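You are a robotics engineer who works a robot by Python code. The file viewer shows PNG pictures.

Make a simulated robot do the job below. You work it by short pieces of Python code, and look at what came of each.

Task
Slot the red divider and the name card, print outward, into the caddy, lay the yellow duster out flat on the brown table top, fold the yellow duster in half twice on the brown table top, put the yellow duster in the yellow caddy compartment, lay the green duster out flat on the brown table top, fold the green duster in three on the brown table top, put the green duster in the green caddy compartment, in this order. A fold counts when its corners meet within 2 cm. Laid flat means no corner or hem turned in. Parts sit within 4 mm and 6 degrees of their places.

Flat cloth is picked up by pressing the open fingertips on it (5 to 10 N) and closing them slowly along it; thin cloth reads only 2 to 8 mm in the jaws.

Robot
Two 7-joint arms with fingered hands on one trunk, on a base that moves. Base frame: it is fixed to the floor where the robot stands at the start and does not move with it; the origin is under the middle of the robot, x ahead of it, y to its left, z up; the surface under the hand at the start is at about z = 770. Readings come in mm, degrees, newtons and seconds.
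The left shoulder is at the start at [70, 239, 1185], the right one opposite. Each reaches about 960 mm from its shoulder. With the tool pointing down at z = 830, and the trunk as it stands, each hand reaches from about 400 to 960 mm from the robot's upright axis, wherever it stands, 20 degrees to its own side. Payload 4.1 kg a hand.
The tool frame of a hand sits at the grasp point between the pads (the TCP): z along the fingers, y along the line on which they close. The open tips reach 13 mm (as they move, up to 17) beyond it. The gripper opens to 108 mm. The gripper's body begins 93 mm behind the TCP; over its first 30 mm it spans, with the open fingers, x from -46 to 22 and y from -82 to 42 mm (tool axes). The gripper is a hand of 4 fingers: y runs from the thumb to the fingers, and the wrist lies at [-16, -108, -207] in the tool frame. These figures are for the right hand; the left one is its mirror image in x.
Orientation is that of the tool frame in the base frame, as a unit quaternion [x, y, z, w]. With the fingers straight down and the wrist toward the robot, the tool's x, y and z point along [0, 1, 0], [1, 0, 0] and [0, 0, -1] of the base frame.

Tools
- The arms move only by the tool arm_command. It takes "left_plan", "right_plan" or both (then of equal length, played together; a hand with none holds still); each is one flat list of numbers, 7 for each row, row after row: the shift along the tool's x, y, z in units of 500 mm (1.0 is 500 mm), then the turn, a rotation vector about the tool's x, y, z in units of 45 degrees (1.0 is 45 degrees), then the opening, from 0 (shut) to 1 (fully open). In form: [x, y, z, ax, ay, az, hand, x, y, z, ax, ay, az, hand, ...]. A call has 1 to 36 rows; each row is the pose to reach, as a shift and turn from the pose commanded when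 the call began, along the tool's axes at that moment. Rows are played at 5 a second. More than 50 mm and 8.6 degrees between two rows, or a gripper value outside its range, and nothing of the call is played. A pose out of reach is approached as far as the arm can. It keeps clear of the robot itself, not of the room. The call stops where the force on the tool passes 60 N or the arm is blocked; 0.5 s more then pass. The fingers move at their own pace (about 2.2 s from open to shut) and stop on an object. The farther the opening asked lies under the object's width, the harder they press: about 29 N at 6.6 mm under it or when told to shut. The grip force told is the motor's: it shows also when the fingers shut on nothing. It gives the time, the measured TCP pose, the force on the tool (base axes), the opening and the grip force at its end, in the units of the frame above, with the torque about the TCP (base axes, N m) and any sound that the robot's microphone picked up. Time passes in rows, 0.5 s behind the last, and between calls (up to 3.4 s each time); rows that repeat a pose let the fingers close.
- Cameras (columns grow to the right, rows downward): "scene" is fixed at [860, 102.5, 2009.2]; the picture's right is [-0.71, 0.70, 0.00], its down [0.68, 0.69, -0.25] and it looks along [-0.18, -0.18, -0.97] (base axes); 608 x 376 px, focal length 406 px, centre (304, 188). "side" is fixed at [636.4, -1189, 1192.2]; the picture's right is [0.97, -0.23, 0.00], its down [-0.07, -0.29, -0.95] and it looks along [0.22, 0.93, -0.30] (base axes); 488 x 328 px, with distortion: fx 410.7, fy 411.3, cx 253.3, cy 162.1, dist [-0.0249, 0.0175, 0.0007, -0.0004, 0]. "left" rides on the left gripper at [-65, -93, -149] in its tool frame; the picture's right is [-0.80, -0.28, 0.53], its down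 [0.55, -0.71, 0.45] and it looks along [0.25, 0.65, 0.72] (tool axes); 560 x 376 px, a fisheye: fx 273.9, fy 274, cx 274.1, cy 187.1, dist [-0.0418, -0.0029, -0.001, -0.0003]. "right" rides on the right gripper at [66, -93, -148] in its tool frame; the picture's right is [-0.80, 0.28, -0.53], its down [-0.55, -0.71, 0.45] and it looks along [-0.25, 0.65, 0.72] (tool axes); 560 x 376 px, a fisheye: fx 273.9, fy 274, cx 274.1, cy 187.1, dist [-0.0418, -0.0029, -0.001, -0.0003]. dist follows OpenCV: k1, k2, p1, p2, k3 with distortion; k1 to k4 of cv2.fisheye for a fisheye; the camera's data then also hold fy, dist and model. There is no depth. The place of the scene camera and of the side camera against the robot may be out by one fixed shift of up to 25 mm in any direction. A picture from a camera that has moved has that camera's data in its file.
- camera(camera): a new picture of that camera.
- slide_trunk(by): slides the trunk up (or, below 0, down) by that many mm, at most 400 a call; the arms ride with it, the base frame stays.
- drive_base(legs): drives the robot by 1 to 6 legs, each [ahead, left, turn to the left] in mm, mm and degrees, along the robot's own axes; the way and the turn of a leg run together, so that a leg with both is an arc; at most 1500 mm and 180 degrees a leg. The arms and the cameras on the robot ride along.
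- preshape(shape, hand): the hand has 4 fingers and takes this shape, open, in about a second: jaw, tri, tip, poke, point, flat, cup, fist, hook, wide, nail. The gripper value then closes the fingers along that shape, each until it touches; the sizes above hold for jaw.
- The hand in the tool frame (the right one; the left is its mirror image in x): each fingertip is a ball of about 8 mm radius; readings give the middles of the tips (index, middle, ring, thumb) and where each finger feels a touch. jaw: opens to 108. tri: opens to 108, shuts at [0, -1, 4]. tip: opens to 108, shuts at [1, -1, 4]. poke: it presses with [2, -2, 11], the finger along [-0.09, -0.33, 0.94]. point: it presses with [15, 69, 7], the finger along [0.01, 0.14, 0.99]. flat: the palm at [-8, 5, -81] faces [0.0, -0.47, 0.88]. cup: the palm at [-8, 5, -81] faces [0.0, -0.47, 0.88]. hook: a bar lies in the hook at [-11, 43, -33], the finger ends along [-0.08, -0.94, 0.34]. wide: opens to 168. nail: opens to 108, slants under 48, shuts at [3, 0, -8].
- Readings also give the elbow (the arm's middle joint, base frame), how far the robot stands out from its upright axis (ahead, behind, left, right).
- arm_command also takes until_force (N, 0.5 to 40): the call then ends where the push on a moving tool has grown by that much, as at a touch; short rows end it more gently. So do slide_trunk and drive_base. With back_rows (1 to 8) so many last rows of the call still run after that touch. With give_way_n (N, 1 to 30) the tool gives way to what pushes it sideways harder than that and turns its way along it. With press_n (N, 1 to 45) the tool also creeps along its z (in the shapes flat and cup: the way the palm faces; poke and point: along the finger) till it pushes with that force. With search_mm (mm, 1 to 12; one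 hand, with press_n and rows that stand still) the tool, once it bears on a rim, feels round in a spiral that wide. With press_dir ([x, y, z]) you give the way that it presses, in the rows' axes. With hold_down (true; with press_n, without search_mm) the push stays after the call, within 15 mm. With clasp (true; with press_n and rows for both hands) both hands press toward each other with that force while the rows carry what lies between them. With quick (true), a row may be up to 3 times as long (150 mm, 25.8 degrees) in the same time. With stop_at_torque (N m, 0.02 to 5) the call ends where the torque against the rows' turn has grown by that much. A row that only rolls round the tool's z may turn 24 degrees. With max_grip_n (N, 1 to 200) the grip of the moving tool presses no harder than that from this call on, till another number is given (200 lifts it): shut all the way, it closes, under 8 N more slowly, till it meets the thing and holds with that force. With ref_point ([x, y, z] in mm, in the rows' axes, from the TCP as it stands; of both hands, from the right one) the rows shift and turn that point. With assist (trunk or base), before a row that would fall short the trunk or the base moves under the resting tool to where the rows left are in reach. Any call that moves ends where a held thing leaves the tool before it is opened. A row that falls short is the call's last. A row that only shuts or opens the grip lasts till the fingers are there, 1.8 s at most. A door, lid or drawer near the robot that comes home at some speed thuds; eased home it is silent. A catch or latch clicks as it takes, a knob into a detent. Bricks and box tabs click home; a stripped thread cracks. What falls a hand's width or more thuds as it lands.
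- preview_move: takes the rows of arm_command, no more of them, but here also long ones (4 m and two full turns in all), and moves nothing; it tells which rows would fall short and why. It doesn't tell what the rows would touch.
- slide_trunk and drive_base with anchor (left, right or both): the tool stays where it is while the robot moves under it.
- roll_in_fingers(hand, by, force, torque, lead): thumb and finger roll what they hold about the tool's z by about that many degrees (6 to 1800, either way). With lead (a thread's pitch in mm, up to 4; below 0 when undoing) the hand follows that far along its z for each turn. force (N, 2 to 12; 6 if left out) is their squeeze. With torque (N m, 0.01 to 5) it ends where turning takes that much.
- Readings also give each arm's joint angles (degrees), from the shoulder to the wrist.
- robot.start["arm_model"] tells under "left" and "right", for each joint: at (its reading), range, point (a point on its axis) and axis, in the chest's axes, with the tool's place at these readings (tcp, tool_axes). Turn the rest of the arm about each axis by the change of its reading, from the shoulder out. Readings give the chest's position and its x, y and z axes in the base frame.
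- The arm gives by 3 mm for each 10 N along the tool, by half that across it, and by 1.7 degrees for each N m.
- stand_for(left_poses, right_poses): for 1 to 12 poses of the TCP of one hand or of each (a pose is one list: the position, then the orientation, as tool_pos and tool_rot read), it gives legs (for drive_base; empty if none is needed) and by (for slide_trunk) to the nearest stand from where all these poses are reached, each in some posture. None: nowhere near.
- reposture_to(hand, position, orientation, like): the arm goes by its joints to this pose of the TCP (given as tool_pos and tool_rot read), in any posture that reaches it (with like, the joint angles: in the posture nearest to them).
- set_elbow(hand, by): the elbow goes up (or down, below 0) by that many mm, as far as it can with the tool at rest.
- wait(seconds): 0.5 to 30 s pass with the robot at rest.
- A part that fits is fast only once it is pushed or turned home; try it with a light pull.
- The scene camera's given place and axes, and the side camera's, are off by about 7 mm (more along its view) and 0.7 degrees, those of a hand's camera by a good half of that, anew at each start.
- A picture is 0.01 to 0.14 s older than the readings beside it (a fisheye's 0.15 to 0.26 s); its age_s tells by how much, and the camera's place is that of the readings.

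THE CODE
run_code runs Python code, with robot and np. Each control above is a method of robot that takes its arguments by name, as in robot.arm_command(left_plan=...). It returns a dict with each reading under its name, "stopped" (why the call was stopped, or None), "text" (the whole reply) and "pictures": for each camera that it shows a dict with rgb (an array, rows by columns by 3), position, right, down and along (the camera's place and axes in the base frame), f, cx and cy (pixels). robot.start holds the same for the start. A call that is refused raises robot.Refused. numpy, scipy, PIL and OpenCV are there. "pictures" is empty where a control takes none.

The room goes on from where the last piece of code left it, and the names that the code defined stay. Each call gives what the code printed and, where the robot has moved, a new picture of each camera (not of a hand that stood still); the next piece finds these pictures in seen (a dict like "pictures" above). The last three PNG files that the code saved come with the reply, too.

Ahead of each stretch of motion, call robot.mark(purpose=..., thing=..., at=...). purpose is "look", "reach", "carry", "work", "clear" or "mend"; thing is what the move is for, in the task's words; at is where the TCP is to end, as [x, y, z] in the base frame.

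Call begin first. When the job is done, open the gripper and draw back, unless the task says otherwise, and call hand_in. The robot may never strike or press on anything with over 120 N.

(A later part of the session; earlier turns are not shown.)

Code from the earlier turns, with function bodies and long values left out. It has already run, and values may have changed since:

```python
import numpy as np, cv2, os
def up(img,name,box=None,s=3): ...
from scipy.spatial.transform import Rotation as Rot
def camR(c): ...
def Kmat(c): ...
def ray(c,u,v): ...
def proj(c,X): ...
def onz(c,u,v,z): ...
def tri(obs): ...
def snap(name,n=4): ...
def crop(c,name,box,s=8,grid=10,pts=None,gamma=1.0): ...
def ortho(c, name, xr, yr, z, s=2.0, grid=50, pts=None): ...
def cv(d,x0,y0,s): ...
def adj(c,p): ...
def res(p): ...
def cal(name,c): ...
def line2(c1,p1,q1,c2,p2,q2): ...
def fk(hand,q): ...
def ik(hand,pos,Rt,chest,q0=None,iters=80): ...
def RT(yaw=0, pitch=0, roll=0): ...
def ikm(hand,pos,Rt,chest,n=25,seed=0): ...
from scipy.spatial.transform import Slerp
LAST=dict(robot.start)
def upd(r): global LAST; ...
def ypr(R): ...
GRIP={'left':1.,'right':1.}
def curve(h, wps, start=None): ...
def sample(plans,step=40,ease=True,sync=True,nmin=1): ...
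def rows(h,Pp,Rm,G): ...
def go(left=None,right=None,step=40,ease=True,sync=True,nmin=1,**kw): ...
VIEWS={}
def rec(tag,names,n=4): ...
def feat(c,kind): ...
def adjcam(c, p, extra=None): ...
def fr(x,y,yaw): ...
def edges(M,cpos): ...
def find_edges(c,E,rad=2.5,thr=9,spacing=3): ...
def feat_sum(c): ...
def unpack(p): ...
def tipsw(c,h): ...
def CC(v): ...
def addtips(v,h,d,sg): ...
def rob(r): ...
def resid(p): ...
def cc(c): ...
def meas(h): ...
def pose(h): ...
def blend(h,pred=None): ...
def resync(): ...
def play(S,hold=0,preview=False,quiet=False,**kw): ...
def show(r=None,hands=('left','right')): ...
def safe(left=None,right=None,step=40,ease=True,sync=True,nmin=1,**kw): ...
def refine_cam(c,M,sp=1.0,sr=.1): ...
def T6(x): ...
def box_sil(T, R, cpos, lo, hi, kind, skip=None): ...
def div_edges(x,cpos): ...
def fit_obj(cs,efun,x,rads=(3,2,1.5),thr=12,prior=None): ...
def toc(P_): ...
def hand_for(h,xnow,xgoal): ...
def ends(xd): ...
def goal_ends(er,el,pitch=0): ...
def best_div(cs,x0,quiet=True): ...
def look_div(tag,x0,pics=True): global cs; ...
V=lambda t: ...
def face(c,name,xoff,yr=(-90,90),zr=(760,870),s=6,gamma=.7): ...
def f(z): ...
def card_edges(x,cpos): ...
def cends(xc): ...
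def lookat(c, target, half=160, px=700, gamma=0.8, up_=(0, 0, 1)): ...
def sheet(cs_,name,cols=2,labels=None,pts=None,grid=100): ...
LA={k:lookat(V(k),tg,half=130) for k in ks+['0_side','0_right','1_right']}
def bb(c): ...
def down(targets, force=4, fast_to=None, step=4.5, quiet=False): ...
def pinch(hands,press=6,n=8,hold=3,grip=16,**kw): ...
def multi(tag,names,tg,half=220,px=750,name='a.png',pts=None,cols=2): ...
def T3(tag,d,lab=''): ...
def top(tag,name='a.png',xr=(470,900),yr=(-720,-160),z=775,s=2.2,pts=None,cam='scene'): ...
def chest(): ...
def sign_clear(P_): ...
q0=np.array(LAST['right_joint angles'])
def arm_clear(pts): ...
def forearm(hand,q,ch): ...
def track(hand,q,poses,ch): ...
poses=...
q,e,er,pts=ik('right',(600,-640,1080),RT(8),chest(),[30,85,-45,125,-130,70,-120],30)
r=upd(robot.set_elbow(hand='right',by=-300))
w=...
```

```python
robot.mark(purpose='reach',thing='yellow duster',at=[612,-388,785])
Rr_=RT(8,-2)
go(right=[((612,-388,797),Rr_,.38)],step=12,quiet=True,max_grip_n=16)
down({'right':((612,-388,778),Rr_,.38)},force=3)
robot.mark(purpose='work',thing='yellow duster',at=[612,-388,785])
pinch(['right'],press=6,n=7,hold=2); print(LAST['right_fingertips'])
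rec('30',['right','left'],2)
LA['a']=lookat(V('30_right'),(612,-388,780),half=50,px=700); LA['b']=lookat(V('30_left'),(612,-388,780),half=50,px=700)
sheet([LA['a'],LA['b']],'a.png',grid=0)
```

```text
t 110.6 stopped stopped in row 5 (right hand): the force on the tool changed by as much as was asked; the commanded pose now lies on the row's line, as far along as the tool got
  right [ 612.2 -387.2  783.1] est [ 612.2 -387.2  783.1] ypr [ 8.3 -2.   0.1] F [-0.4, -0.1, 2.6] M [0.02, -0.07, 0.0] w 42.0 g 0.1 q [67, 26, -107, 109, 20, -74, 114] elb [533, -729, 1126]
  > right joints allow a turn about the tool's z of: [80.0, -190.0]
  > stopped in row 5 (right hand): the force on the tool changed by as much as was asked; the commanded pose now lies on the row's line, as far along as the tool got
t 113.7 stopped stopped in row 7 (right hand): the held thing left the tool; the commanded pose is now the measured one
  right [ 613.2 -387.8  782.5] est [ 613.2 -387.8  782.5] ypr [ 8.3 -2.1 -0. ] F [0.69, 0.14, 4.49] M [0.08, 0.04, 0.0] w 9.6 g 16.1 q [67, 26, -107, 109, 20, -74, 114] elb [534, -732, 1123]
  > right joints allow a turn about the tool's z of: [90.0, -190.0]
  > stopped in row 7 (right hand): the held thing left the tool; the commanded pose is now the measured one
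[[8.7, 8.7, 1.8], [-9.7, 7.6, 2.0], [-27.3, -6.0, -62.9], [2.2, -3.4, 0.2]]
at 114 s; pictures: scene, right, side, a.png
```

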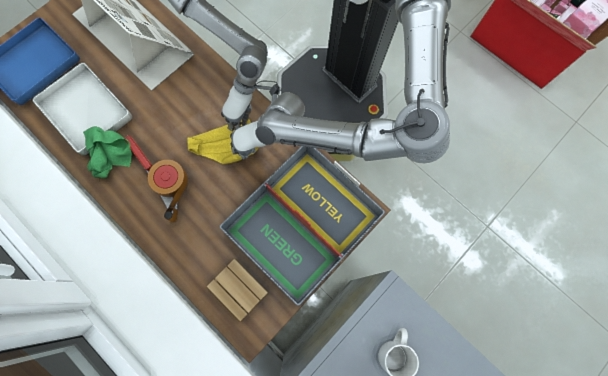

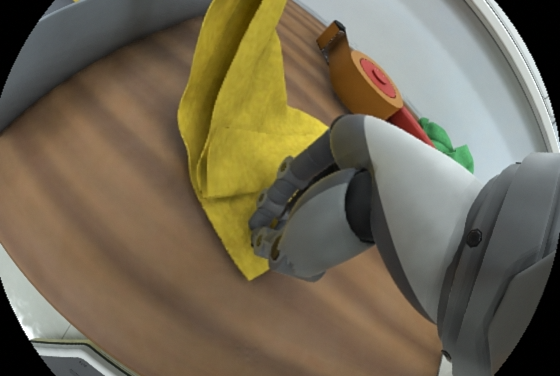

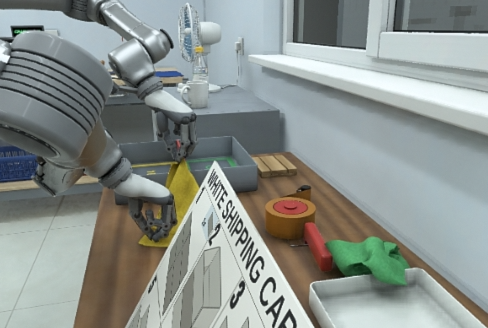

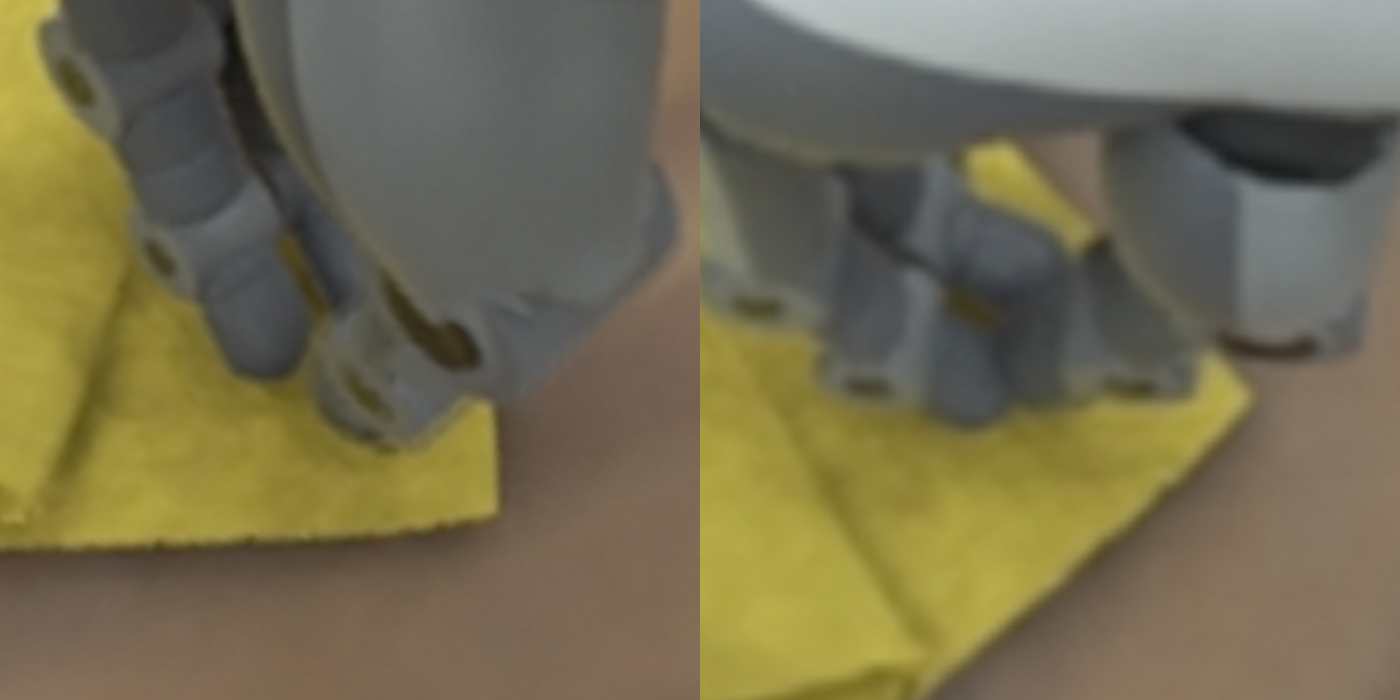

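```python
c1=onz(LA['a'],497,515,773); c2=onz(LA['b'],550,395,773); print(c1.round(1),c2.round(1))
print('hems',onz(LA['a'],100,547,773).round(1),onz(LA['a'],493,405,773).round(1))
cn=(c1+c2)/2
dirv=np.array([np.cos(np.radians(10)),np.sin(np.radians(10)),0])
tp=cn+dirv*36; tp[2]=792; print(tp)
robot.mark(purpose='mend',thing='yellow duster',at=[tp[0],tp[1],785])
Rr_=RT(10,-2.5); p0=pose('right')[0]
S={'right':(np.array([p0+[0,0,9],tp+[0,0,1],tp,tp,tp]),np.array([Rr_]*5),np.array([0.,.33,.33,.33,.33]))}
play(S,quiet=True)
down({'right':((tp[0],tp[1],778),Rr_,.33)},force=3); print(LAST['right_fingertips'])
rec('31',['right','left'],2)
LA['a']=lookat(V('31_right'),(612,-388,780),half=50,px=700); LA['b']=lookat(V('31_left'),(612,-388,780),half=50,px=700)
sheet([LA['a'],LA['b']],'a.png',grid=0)
```

```text
[ 582.7 -396.   773. ] [ 583.9 -396.4  773. ]
hems [ 602.5 -345.3  773. ] [ 598.3 -404.4  773. ]
[ 618.73654398 -389.9862253   792.        ]
t 116.7 stopped stopped in row 4 (right hand): the force on the tool changed by as much as was asked; the commanded pose now lies on the row's line, as far along as the tool got
  right [ 618.6 -390.3  784.4] est [ 618.6 -390.3  784.4] ypr [ 9.7 -2.2  0.3] F [0.9, -0.4, 0.0] M [0.0, -0.02, -0.02] w 35.0 g 0.1 q [67, 27, -107, 109, 19, -72, 112] elb [533, -740, 1128]
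  > right joints allow a turn about the tool's z of: [90.0, -190.0]
  > stopped in row 4 (right hand): the force on the tool changed by as much as was asked; the commanded pose now lies on the row's line, as far along as the tool got
[[8.6, 25.4, 3.4], [-9.7, 26.7, 4.4], [-26.6, -8.1, -59.9], [-2.3, -26.4, 3.2]]
at 117 s; pictures: scene, right, side, a.png
```

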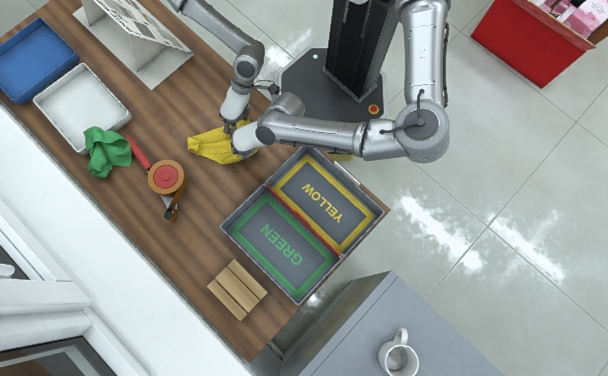

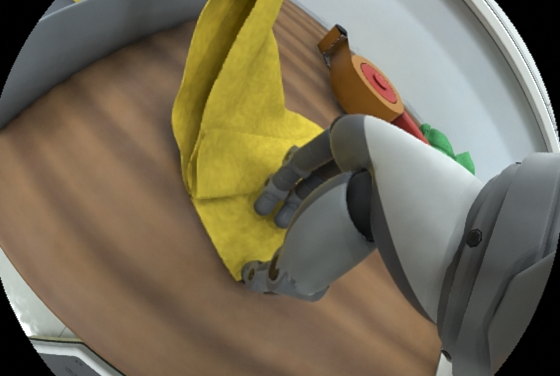

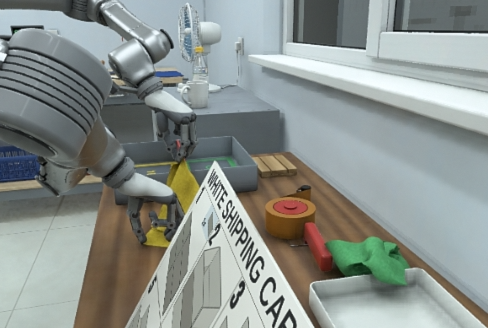

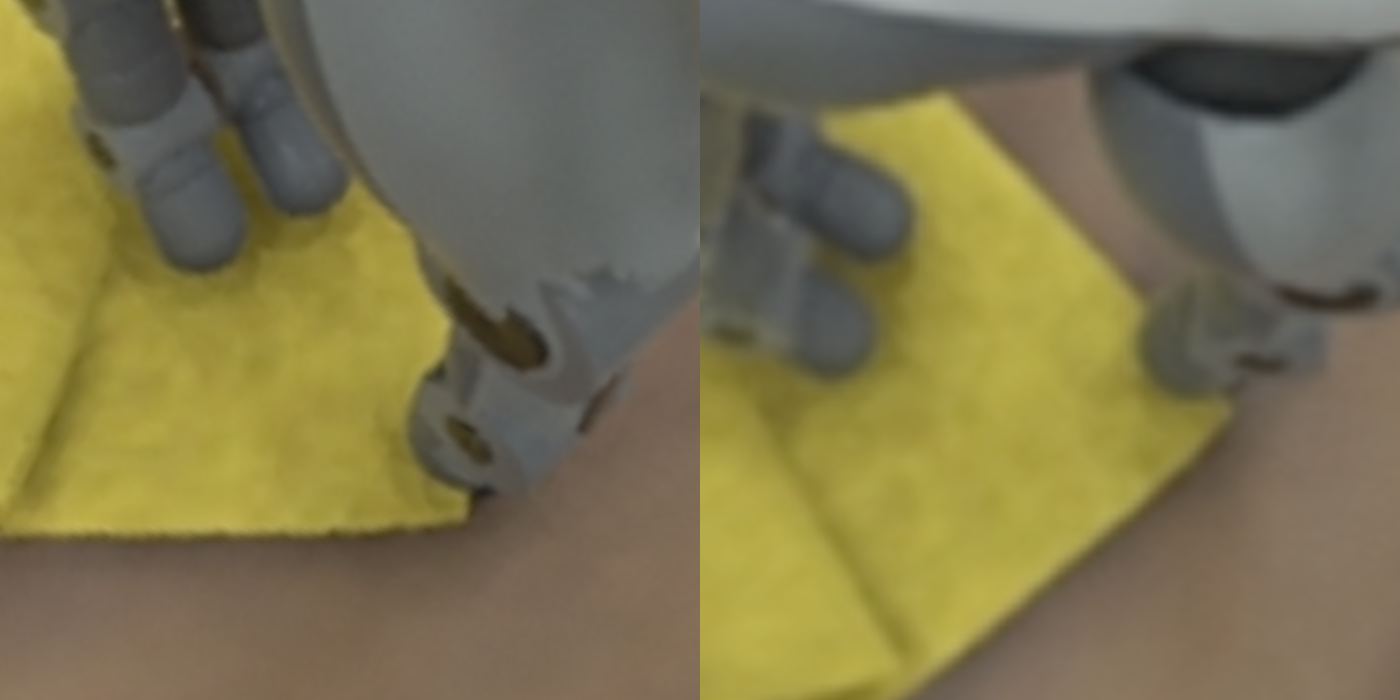

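```python
p0=pose('right')[0]
S={'right':(np.array([p0+[1,1,3],p0+[4,5,3],p0+[4,5,0]]),np.array([Rr_]*3),np.array([.33]*3))}
play(S,quiet=True)
robot.mark(purpose='work',thing='yellow duster',at=(p0+[4,5,0]).tolist())
def pinch(hands,press=8,n=9,hold=2,grip=16,pre=4,**kw):
    S={}
    for h in hands:
        p0,Rs=pose(h); G=np.r_[[GRIP[h]]*pre,np.linspace(GRIP[h],0,n+1)[1:],np.zeros(hold)]
        S[h]=(np.array([p0]*len(G)),np.array([Rs]*len(G)),G)
    r=play(S,press_n=press,max_grip_n=grip,**kw)
    for h in hands: print('   tips',LAST[h+'_fingertips'])
    return r
pinch(['right'])
rec('32',['right','left'],2)
LA['a']=lookat(V('32_right'),(612,-388,780),half=50,px=700); LA['b']=lookat(V('32_left'),(612,-388,780),half=50,px=700)
sheet([LA['a'],LA['b']],'a.png',grid=0)
```

```text
t 121.9 stopped stopped in row 12 (right hand): the held thing left the tool; the commanded pose is now the measured one
  right [ 624.9 -383.8  784.1] est [ 624.9 -383.8  784.1] ypr [10.1 -2.4  0.1] F [0.71, -0.14, 6.84] M [0.01, -0.04, 0.02] w 3.4 g 15.7 q [67, 26, -106, 107, 21, -71, 111] elb [534, -733, 1131]
  > right joints allow a turn about the tool's z of: [80.0, -190.0]
  > stopped in row 12 (right hand): the held thing left the tool; the commanded pose is now the measured one
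   tips [[9.0, 10.5, 3.9], [-9.6, 8.6, 3.4], [-26.6, -8.1, -59.9], [1.3, -7.1, 2.7]]
at 122 s; pictures: scene, right, side, a.png
```

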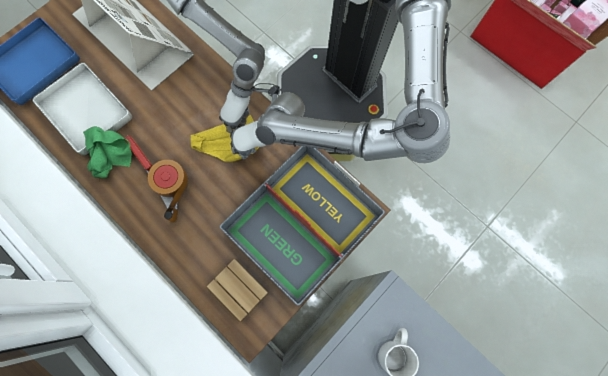

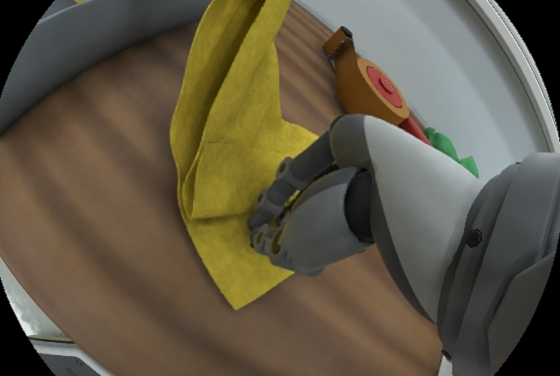

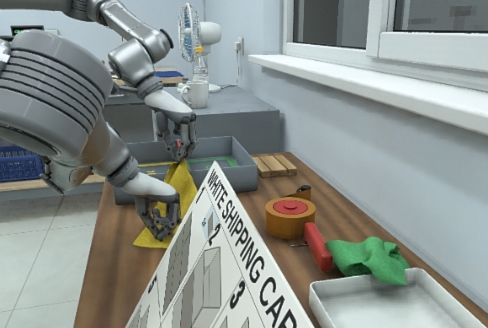

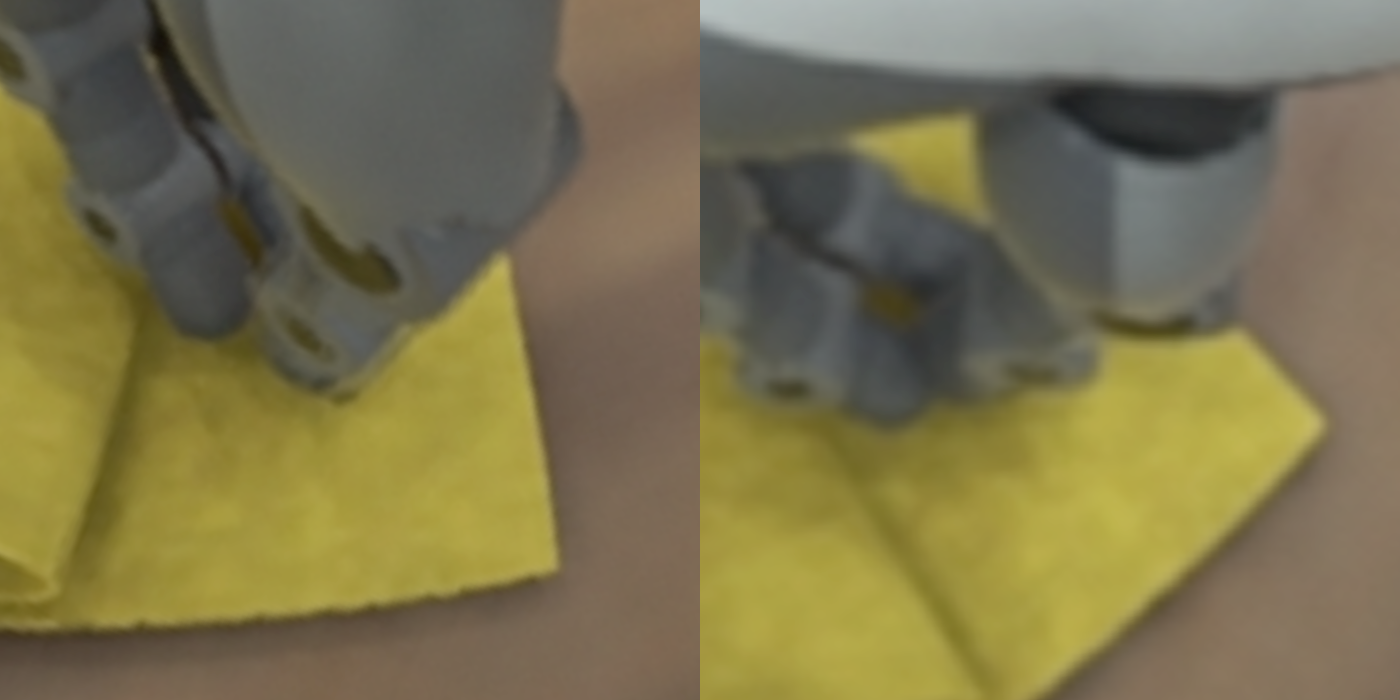

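```python
c1=onz(LA['a'],558,570,772); c2=onz(LA['b'],627,425,772); print(c1.round(1),c2.round(1))
h1=onz(LA['a'],508,255,772); print('hem',h1.round(1),onz(LA['a'],100,630,772).round(1))
cn=(c1+c2)/2; e1=(h1-c1)/np.linalg.norm(h1-c1); e2=np.array([-e1[1],e1[0],0]); print(e1)
yaw=np.degrees(np.arctan2(e1[1],e1[0]))+8
dv=np.array([np.cos(np.radians(yaw)),np.sin(np.radians(yaw)),0])
tp=cn+e1*11+e2*14+dv*33; tp[2]=792; print(tp,yaw)
robot.mark(purpose='mend',thing='yellow duster',at=[tp[0],tp[1],785])
Rr_=RT(yaw,-3); p0=pose('right')[0]
GRIP['right']=0.
go(right=[(p0+[0,0,9],None,.1),(tp+[0,0,1],Rr_,.46)],step=25,quiet=True,hold=1)
down({'right':((tp[0],tp[1],778),Rr_,.46)},force=3,quiet=True)
def hold_press(h,press=8,n=4,g=None,R=None,**kw):
    p0,Rs=pose(h); R=Rs if R is None else R; g=GRIP[h] if g is None else g
    s=np.minimum(1,np.arange(1,n+1)/max(1,n-2))
    S={h:(np.array([p0]*n),Slerp([0,1],Rot.from_matrix([Rs,R]))(s).as_matrix(),GRIP[h]+(g-GRIP[h])*s)}
    r=play(S,press_n=press,quiet=True,**kw); split(h,r); return r
def split(h,r):
    p_,R_=meas(h); F=R_.T@np.array(r.get(h+'_mean force',r[h+'_contact_force'])); Mo=R_.T@np.array(r[h+'_moment'])*1000
    t=np.array(r[h+'_fingertips']); yc=(Mo[0]+12*F[1])/F[2]; yf=t[:2,1].mean(); yt=t[3,1]
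    print(h,'stop',r['stopped'],'z',p_[2],'pitch',ypr(R_)[1].round(1),'F tool',F.round(1),'M',Mo.round(),'centre of push y',round(yc,1),'finger share',round((yc-yt)/(yf-yt),2),'w',r[h+'_width'],'g',r[h+'_grip_force'],'tips',t[[0,1,3]].tolist(),r.get(h+'_touch'))
hold_press('right',8,5)
def pics(tag,tg,half=55,names=('right','left')):
    rec(tag,list(names),2)
    for k in names: LA[k]=lookat(V(tag+'_'+k),tg,half=half,px=700)
    sheet([LA[k] for k in names],'a.png',grid=100,cols=len(names))
pics('33',(tp[0],tp[1],780))
```

```text
[ 571.8 -397.9  772. ] [ 572.1 -397.3  772. ]
hem [ 619.2 -420.5  772. ] [ 594.6 -340.1  772. ]
[ 0.90311856 -0.42939127  0.        ]
[ 619.35290203 -399.56977921  792.        ] -17.428934782699454
right stop None z 785.1 pitch -2.5 F tool [-0.1  0.3 -6.9] M [-265.  -11.   31.] centre of push y 38.1 finger share 1.09 w 48.8 g 0.0 tips [[10.6, 31.7, 4.0], [-9.8, 32.3, 3.4], [-2.9, -33.2, 3.3]] None
at 127 s; pictures: scene, right, side, a.png
```

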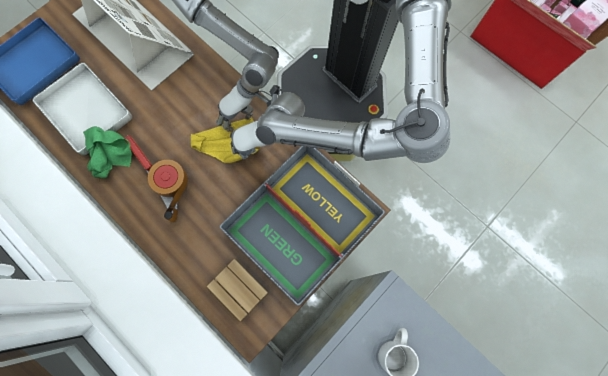

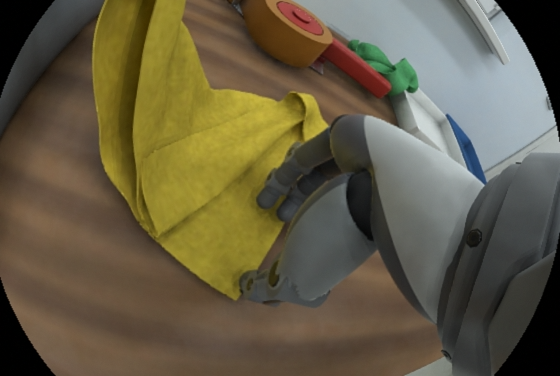

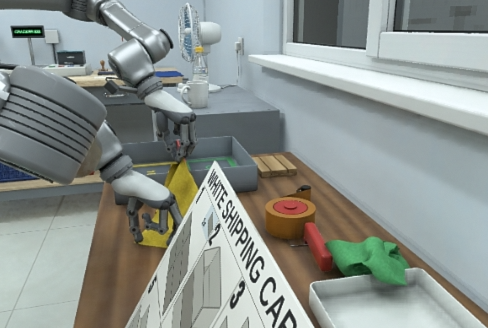

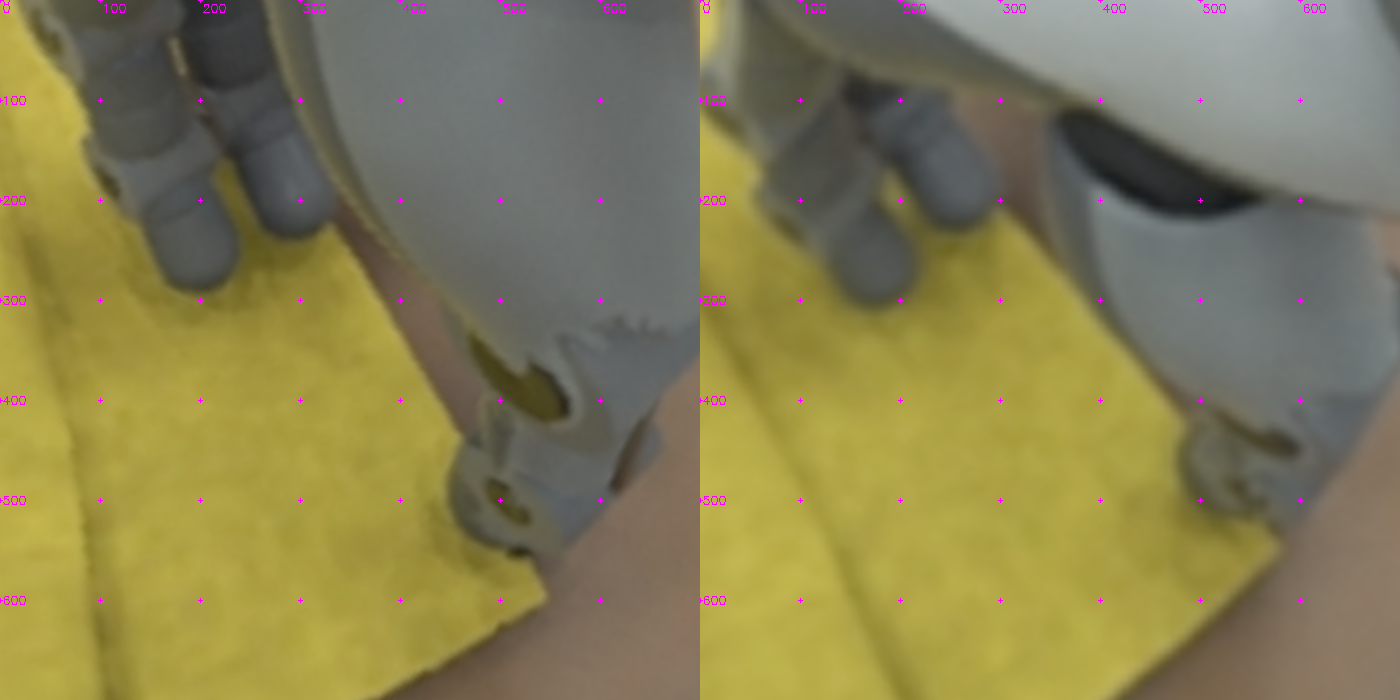

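```python
c1=onz(LA['right'],547,597,772); h1=onz(LA['right'],335,225,772); print(c1.round(1),h1.round(1),tipsw(VIEWS['33_right'],'right')[[0,1,3]].round(1).tolist())
e1=(h1-c1)/np.linalg.norm(h1-c1); e2=np.array([-e1[1],e1[0],0])
tw=tipsw(VIEWS['33_right'],'right'); print('thumb in corner axes',(tw[3]-c1)@e1,(tw[3]-c1)@e2)
sh_=e1*(12-(tw[3]-c1)@e1)+e2*(12-(tw[3]-c1)@e2); print(sh_)
p0=pose('right')[0]; Rr_=RT(yaw,-5.5)
S={'right':(np.array([p0+[0,0,7],p0+sh_+[0,0,7],p0+sh_+[0,0,3]]),np.array([pose('right')[1],Rr_,Rr_]),np.array([.46]*3))}
play(S,quiet=True)
hold_press('right',8,7)
pics('34',(tp[0],tp[1],780))
```

```text
[ 573.4 -387.3  772. ] [ 640.9 -423.   772. ] [[651.8, -401.3, 779.7], [646.4, -421.0, 780.3], [585.9, -395.0, 783.2]]
thumb in corner axes 14.653832146375908 -0.9584569136231711
[ 3.7079871  12.69705723  0.        ]
right stop None z 786.1 pitch -5.6 F tool [-0.4  0.2 -7.9] M [-297.  -11.  -10.] centre of push y 37.3 finger share 1.08 w 49.8 g 0.2 tips [[9.2, 31.9, 3.4], [-9.8, 32.3, 3.4], [-2.9, -33.2, 3.3]] None
at 130 s; pictures: scene, right, side, a.png
```

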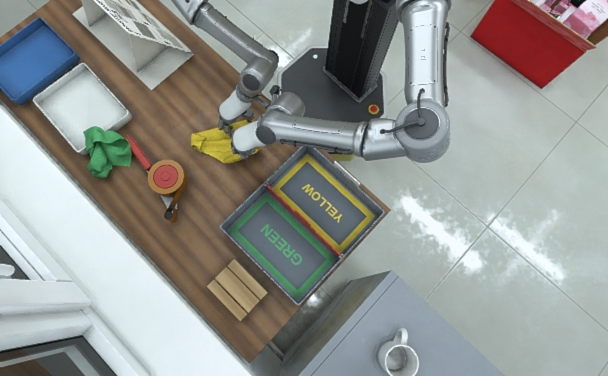

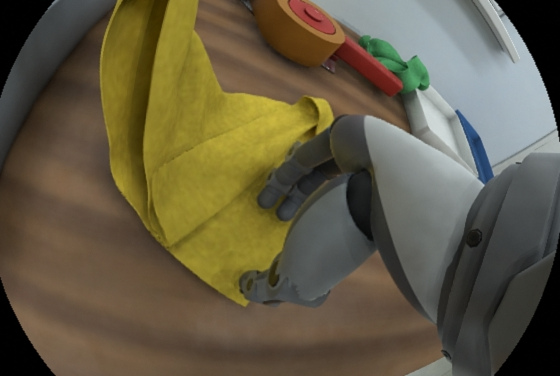

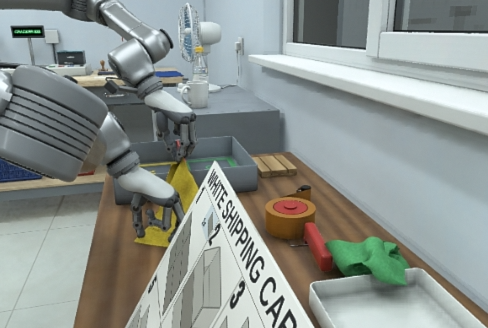

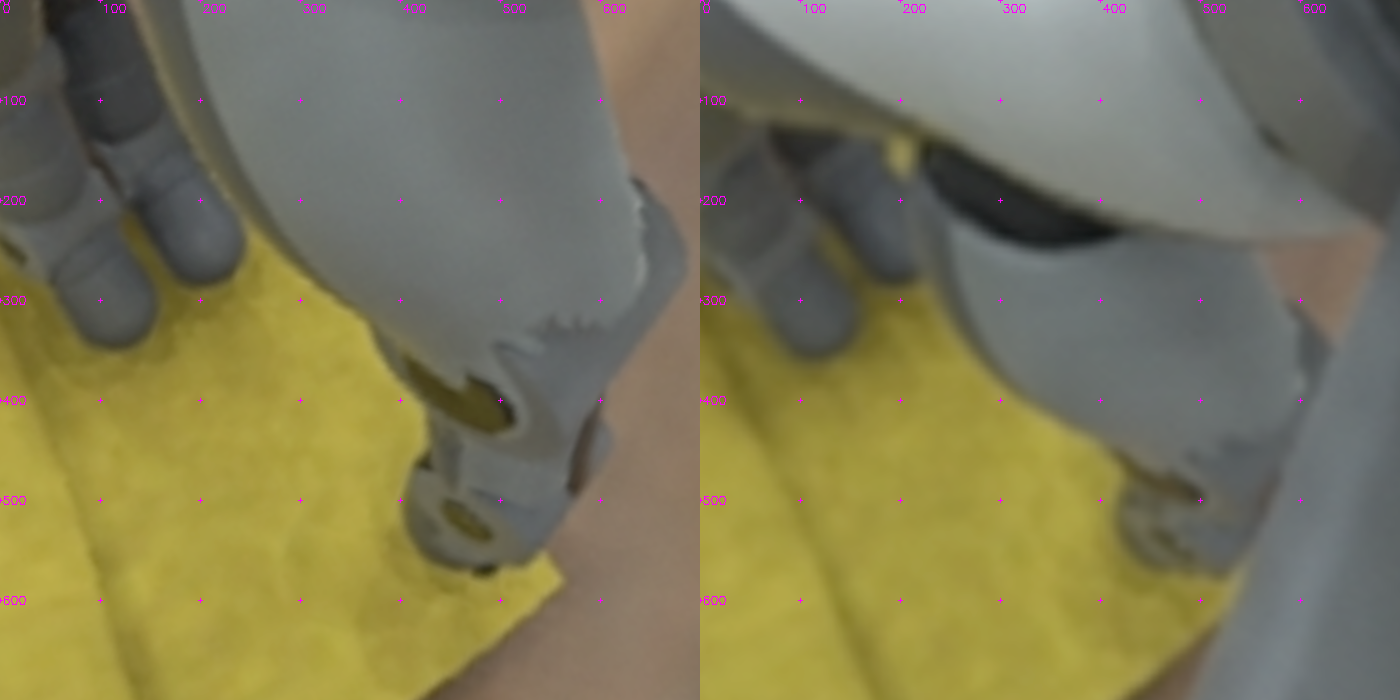

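```python
hold_press('right',8,7,R=RT(yaw,2.0))
```

```text
right stop None z 782.8 pitch 1.2 F tool [ 0.7 -0.3 -8.7] M [231. -30.  20.] centre of push y -26.2 finger share 0.11 w 50.7 g 0.0 tips [[8.8, 32.7, 3.9], [-8.7, 34.0, 4.8], [-2.9, -33.2, 3.3]] None
at 132 s; pictures: scene, right, side
```

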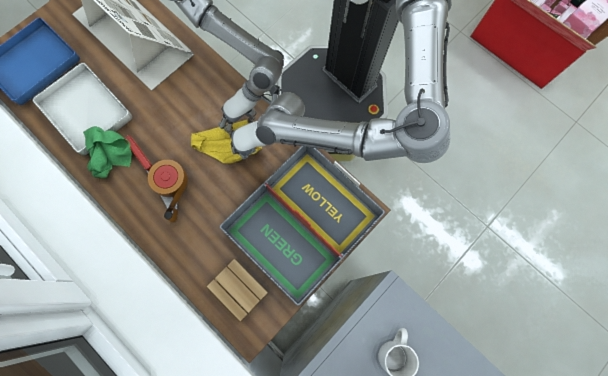

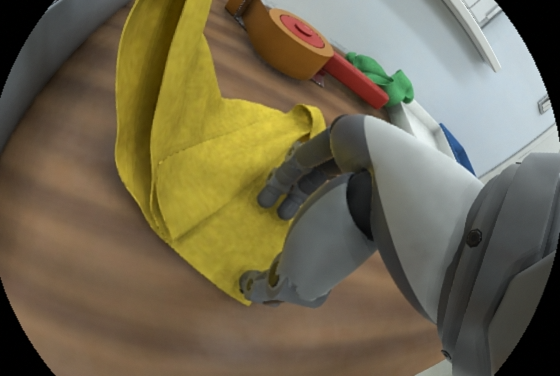

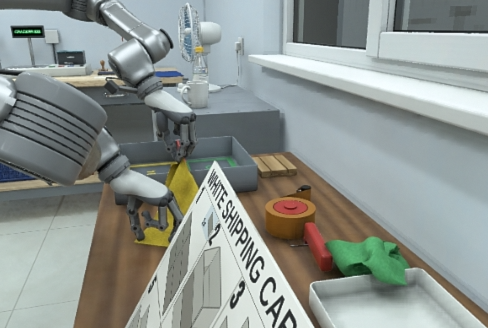

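```python
hold_press('right',8,4,R=RT(yaw,0.3))
r=pinch(['right'],pre=0,n=12)
pics('35',(tp[0],tp[1]+10,780))
```

```text
right stop None z 782.5 pitch 0.5 F tool [ 0.2  0.6 -7.9] M [133. -10. -40.] centre of push y -17.8 finger share 0.24 w 49.9 g 0.1 tips [[9.0, 32.2, 4.5], [-9.8, 32.0, 3.2], [-2.9, -33.2, 3.3]] None
t 140.2 stopped None
  right [ 623.4 -387.6  783.1] est [ 623.4 -387.6  783.1] ypr [-17.4   0.9   0.1] F [0.7, -0.6, 7.78] M [0.02, -0.08, 0.0] w 3.4 g 15.9 q [62, 19, -100, 104, 24, -93, 128] elb [514, -698, 1084]
  > right joints allow a turn about the tool's z of: [60.0, -210.0]
   tips [[8.5, 8.3, 3.3], [-10.4, 3.2, 0.9], [-27.9, -5.0, -70.8], [2.9, 1.6, -0.5]]
at 140 s; pictures: scene, right, side, a.png
```

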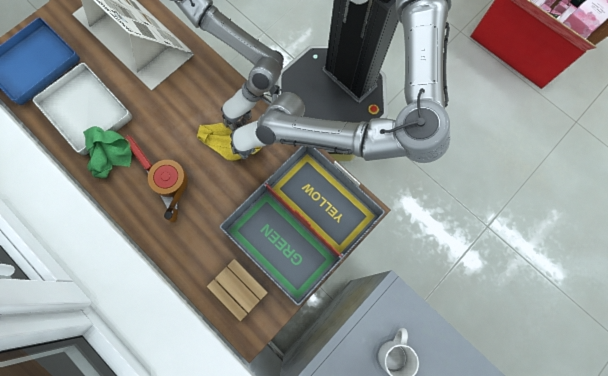

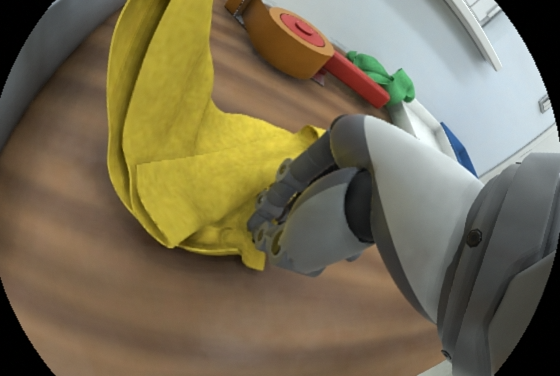

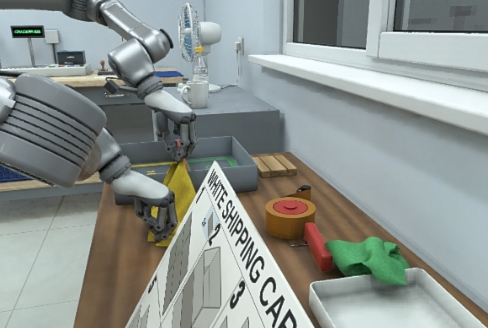

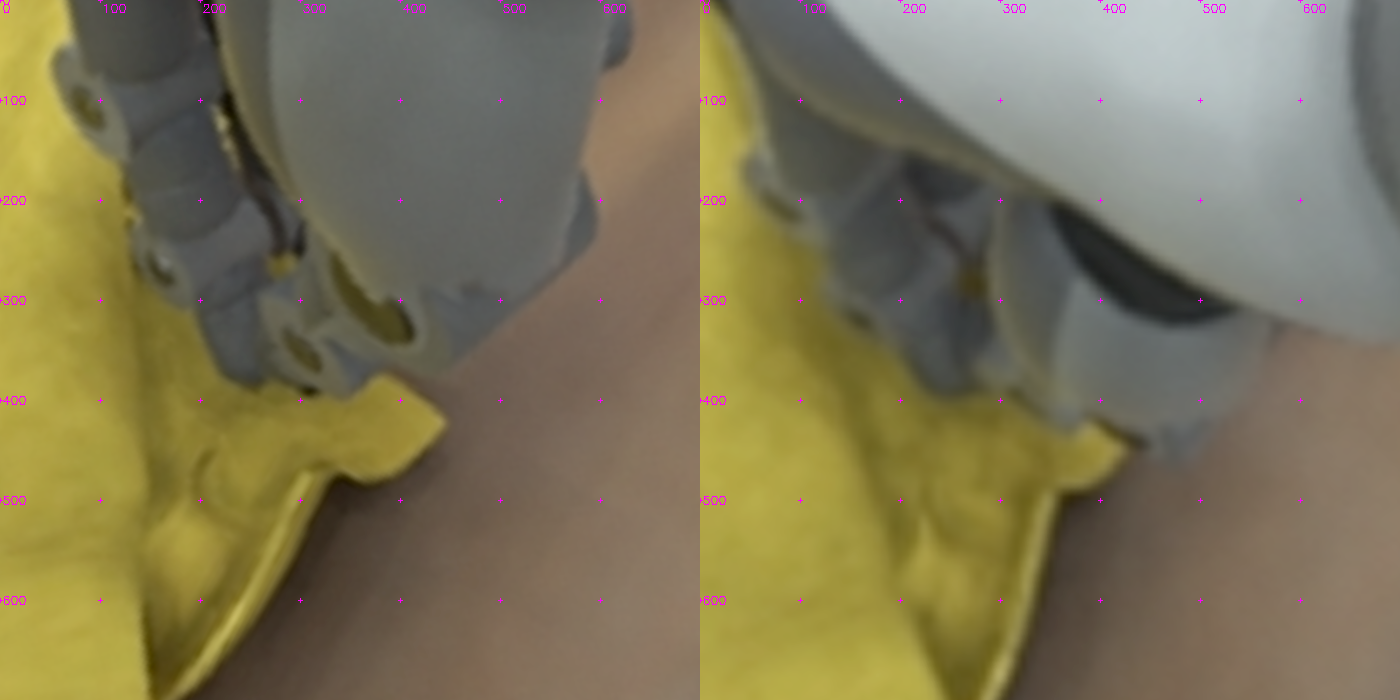

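```python
p0,R_=pose('right')
robot.mark(purpose='work',thing='yellow duster',at=(p0+[0,-10,45]).tolist())
go(right=[(p0+[0,0,12],R_),(p0+[0,-10,45],R_)],step=10); print(LAST['right_fingertips'])
pics('36',p0+[0,0,20],half=80,names=('right','left','side'))
```

```text
t 141.5 stopped stopped in row 5 (right hand): the held thing left the tool; the commanded pose is now the measured one
  right [ 622.5 -390.5  798.8] est [ 622.5 -390.5  798.8] ypr [-17.3   0.6   0. ] F [0.4, -0.5, -0.4] M [-0.02, -0.02, -0.02] w 1.9 g 16.0 q [62, 20, -98, 106, 25, -95, 127] elb [522, -705, 1091]
  > right joints allow a turn about the tool's z of: [60.0, -210.0]
  > stopped in row 5 (right hand): the held thing left the tool; the commanded pose is now the measured one
[[9.1, 7.6, 4.2], [-11.3, 1.1, -0.8], [-27.9, -5.0, -70.8], [3.5, 3.0, -0.6]]
at 141 s; pictures: scene, right, side
```

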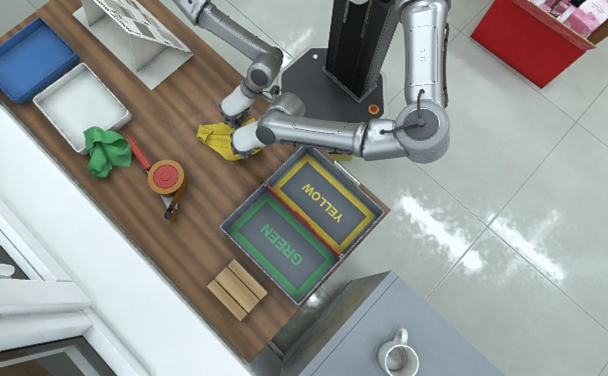

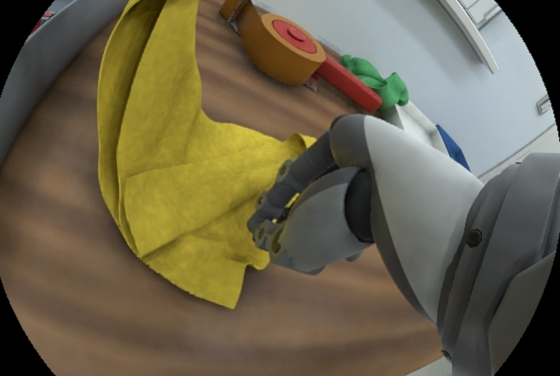

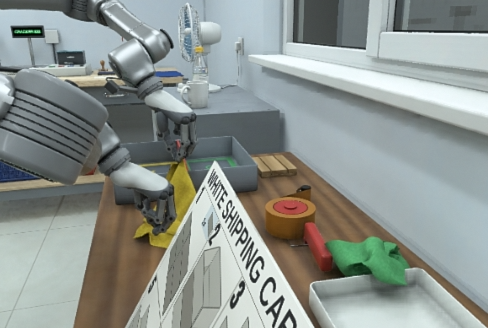

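View /workdir/runs/start0/a.png

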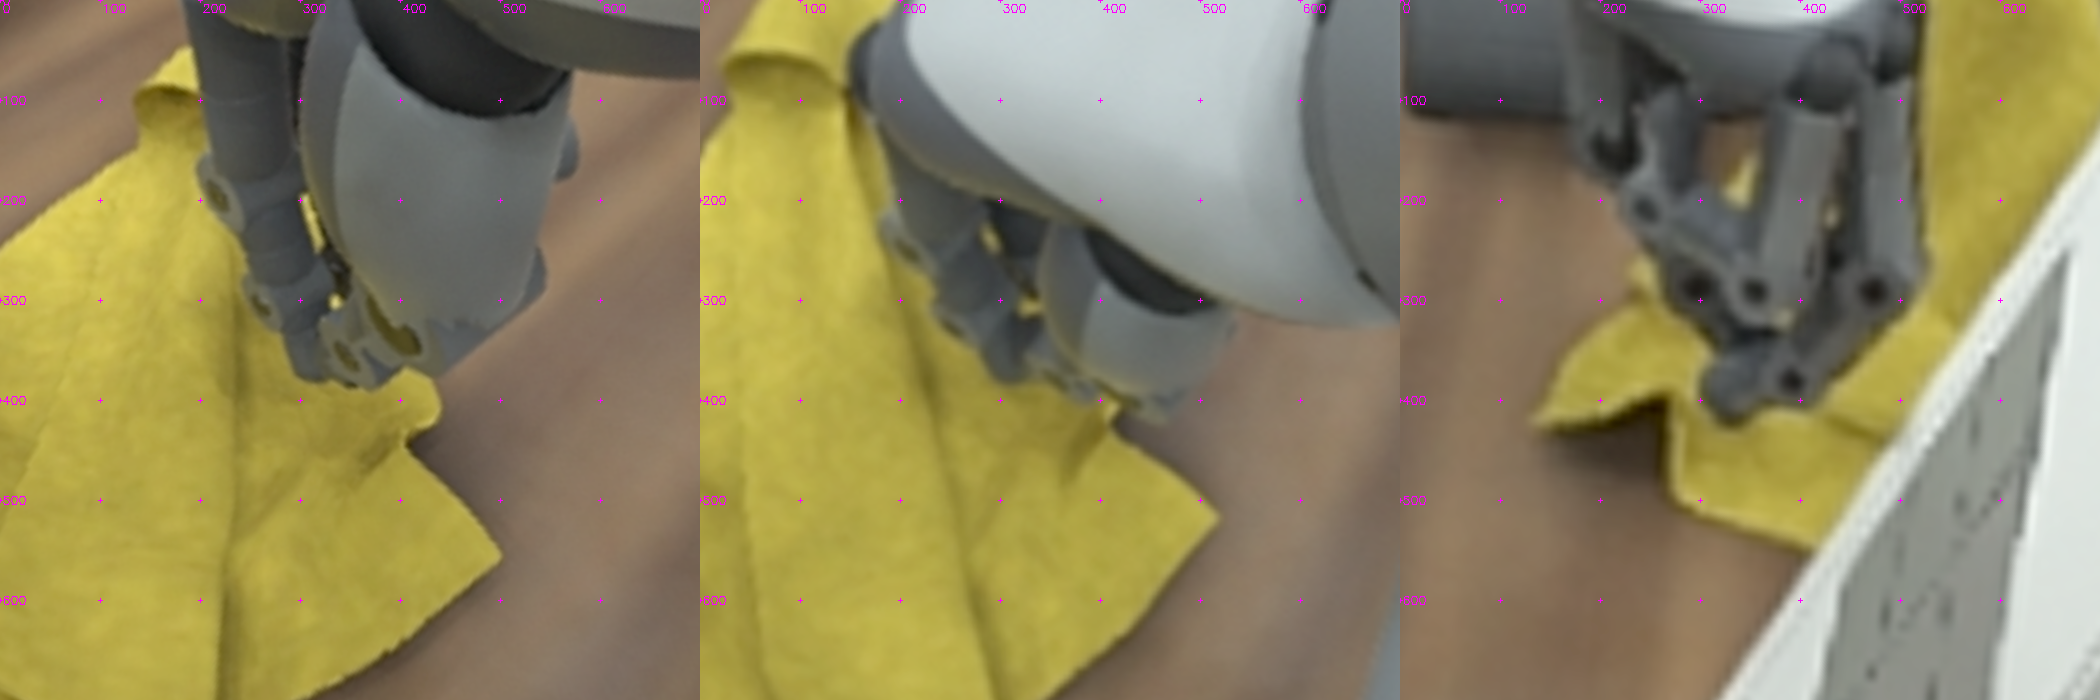

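```python
p0,R_=pose('right'); GRIP['right']=0.
robot.mark(purpose='mend',thing='yellow duster',at=(p0+[0,-8,18]).tolist())
go(right=[(p0+[0,-8,18],RT(-5,0.5),.46)],step=12,hold=3)
pics('37',(605,-390,785),half=70,names=('right','left','side'))
sheet([LA[k] for k in('right','left','side')],'b.png',cols=2)
top('37','c.png',cam='right',xr=(540,760),yr=(-480,-260),s=5,z=772,pts=tipsw(VIEWS['37_right'],'right')[[0,1,3]])
```

```text
t 144.0 stopped None
  right [ 622.4 -398.8  816.6] est [ 622.5 -398.6  816.7] ypr [-5.   0.5 -0.1] F [-0.08, 0.0, -0.11] M [0.0, 0.03, 0.03] w 48.0 g 0.0 q [65, 25, -101, 112, 22, -88, 120] elb [526, -731, 1118]
  > right joints allow a turn about the tool's z of: [70.0, -200.0]
at 144 s; pictures: scene, right, side, b.png, c.png
```

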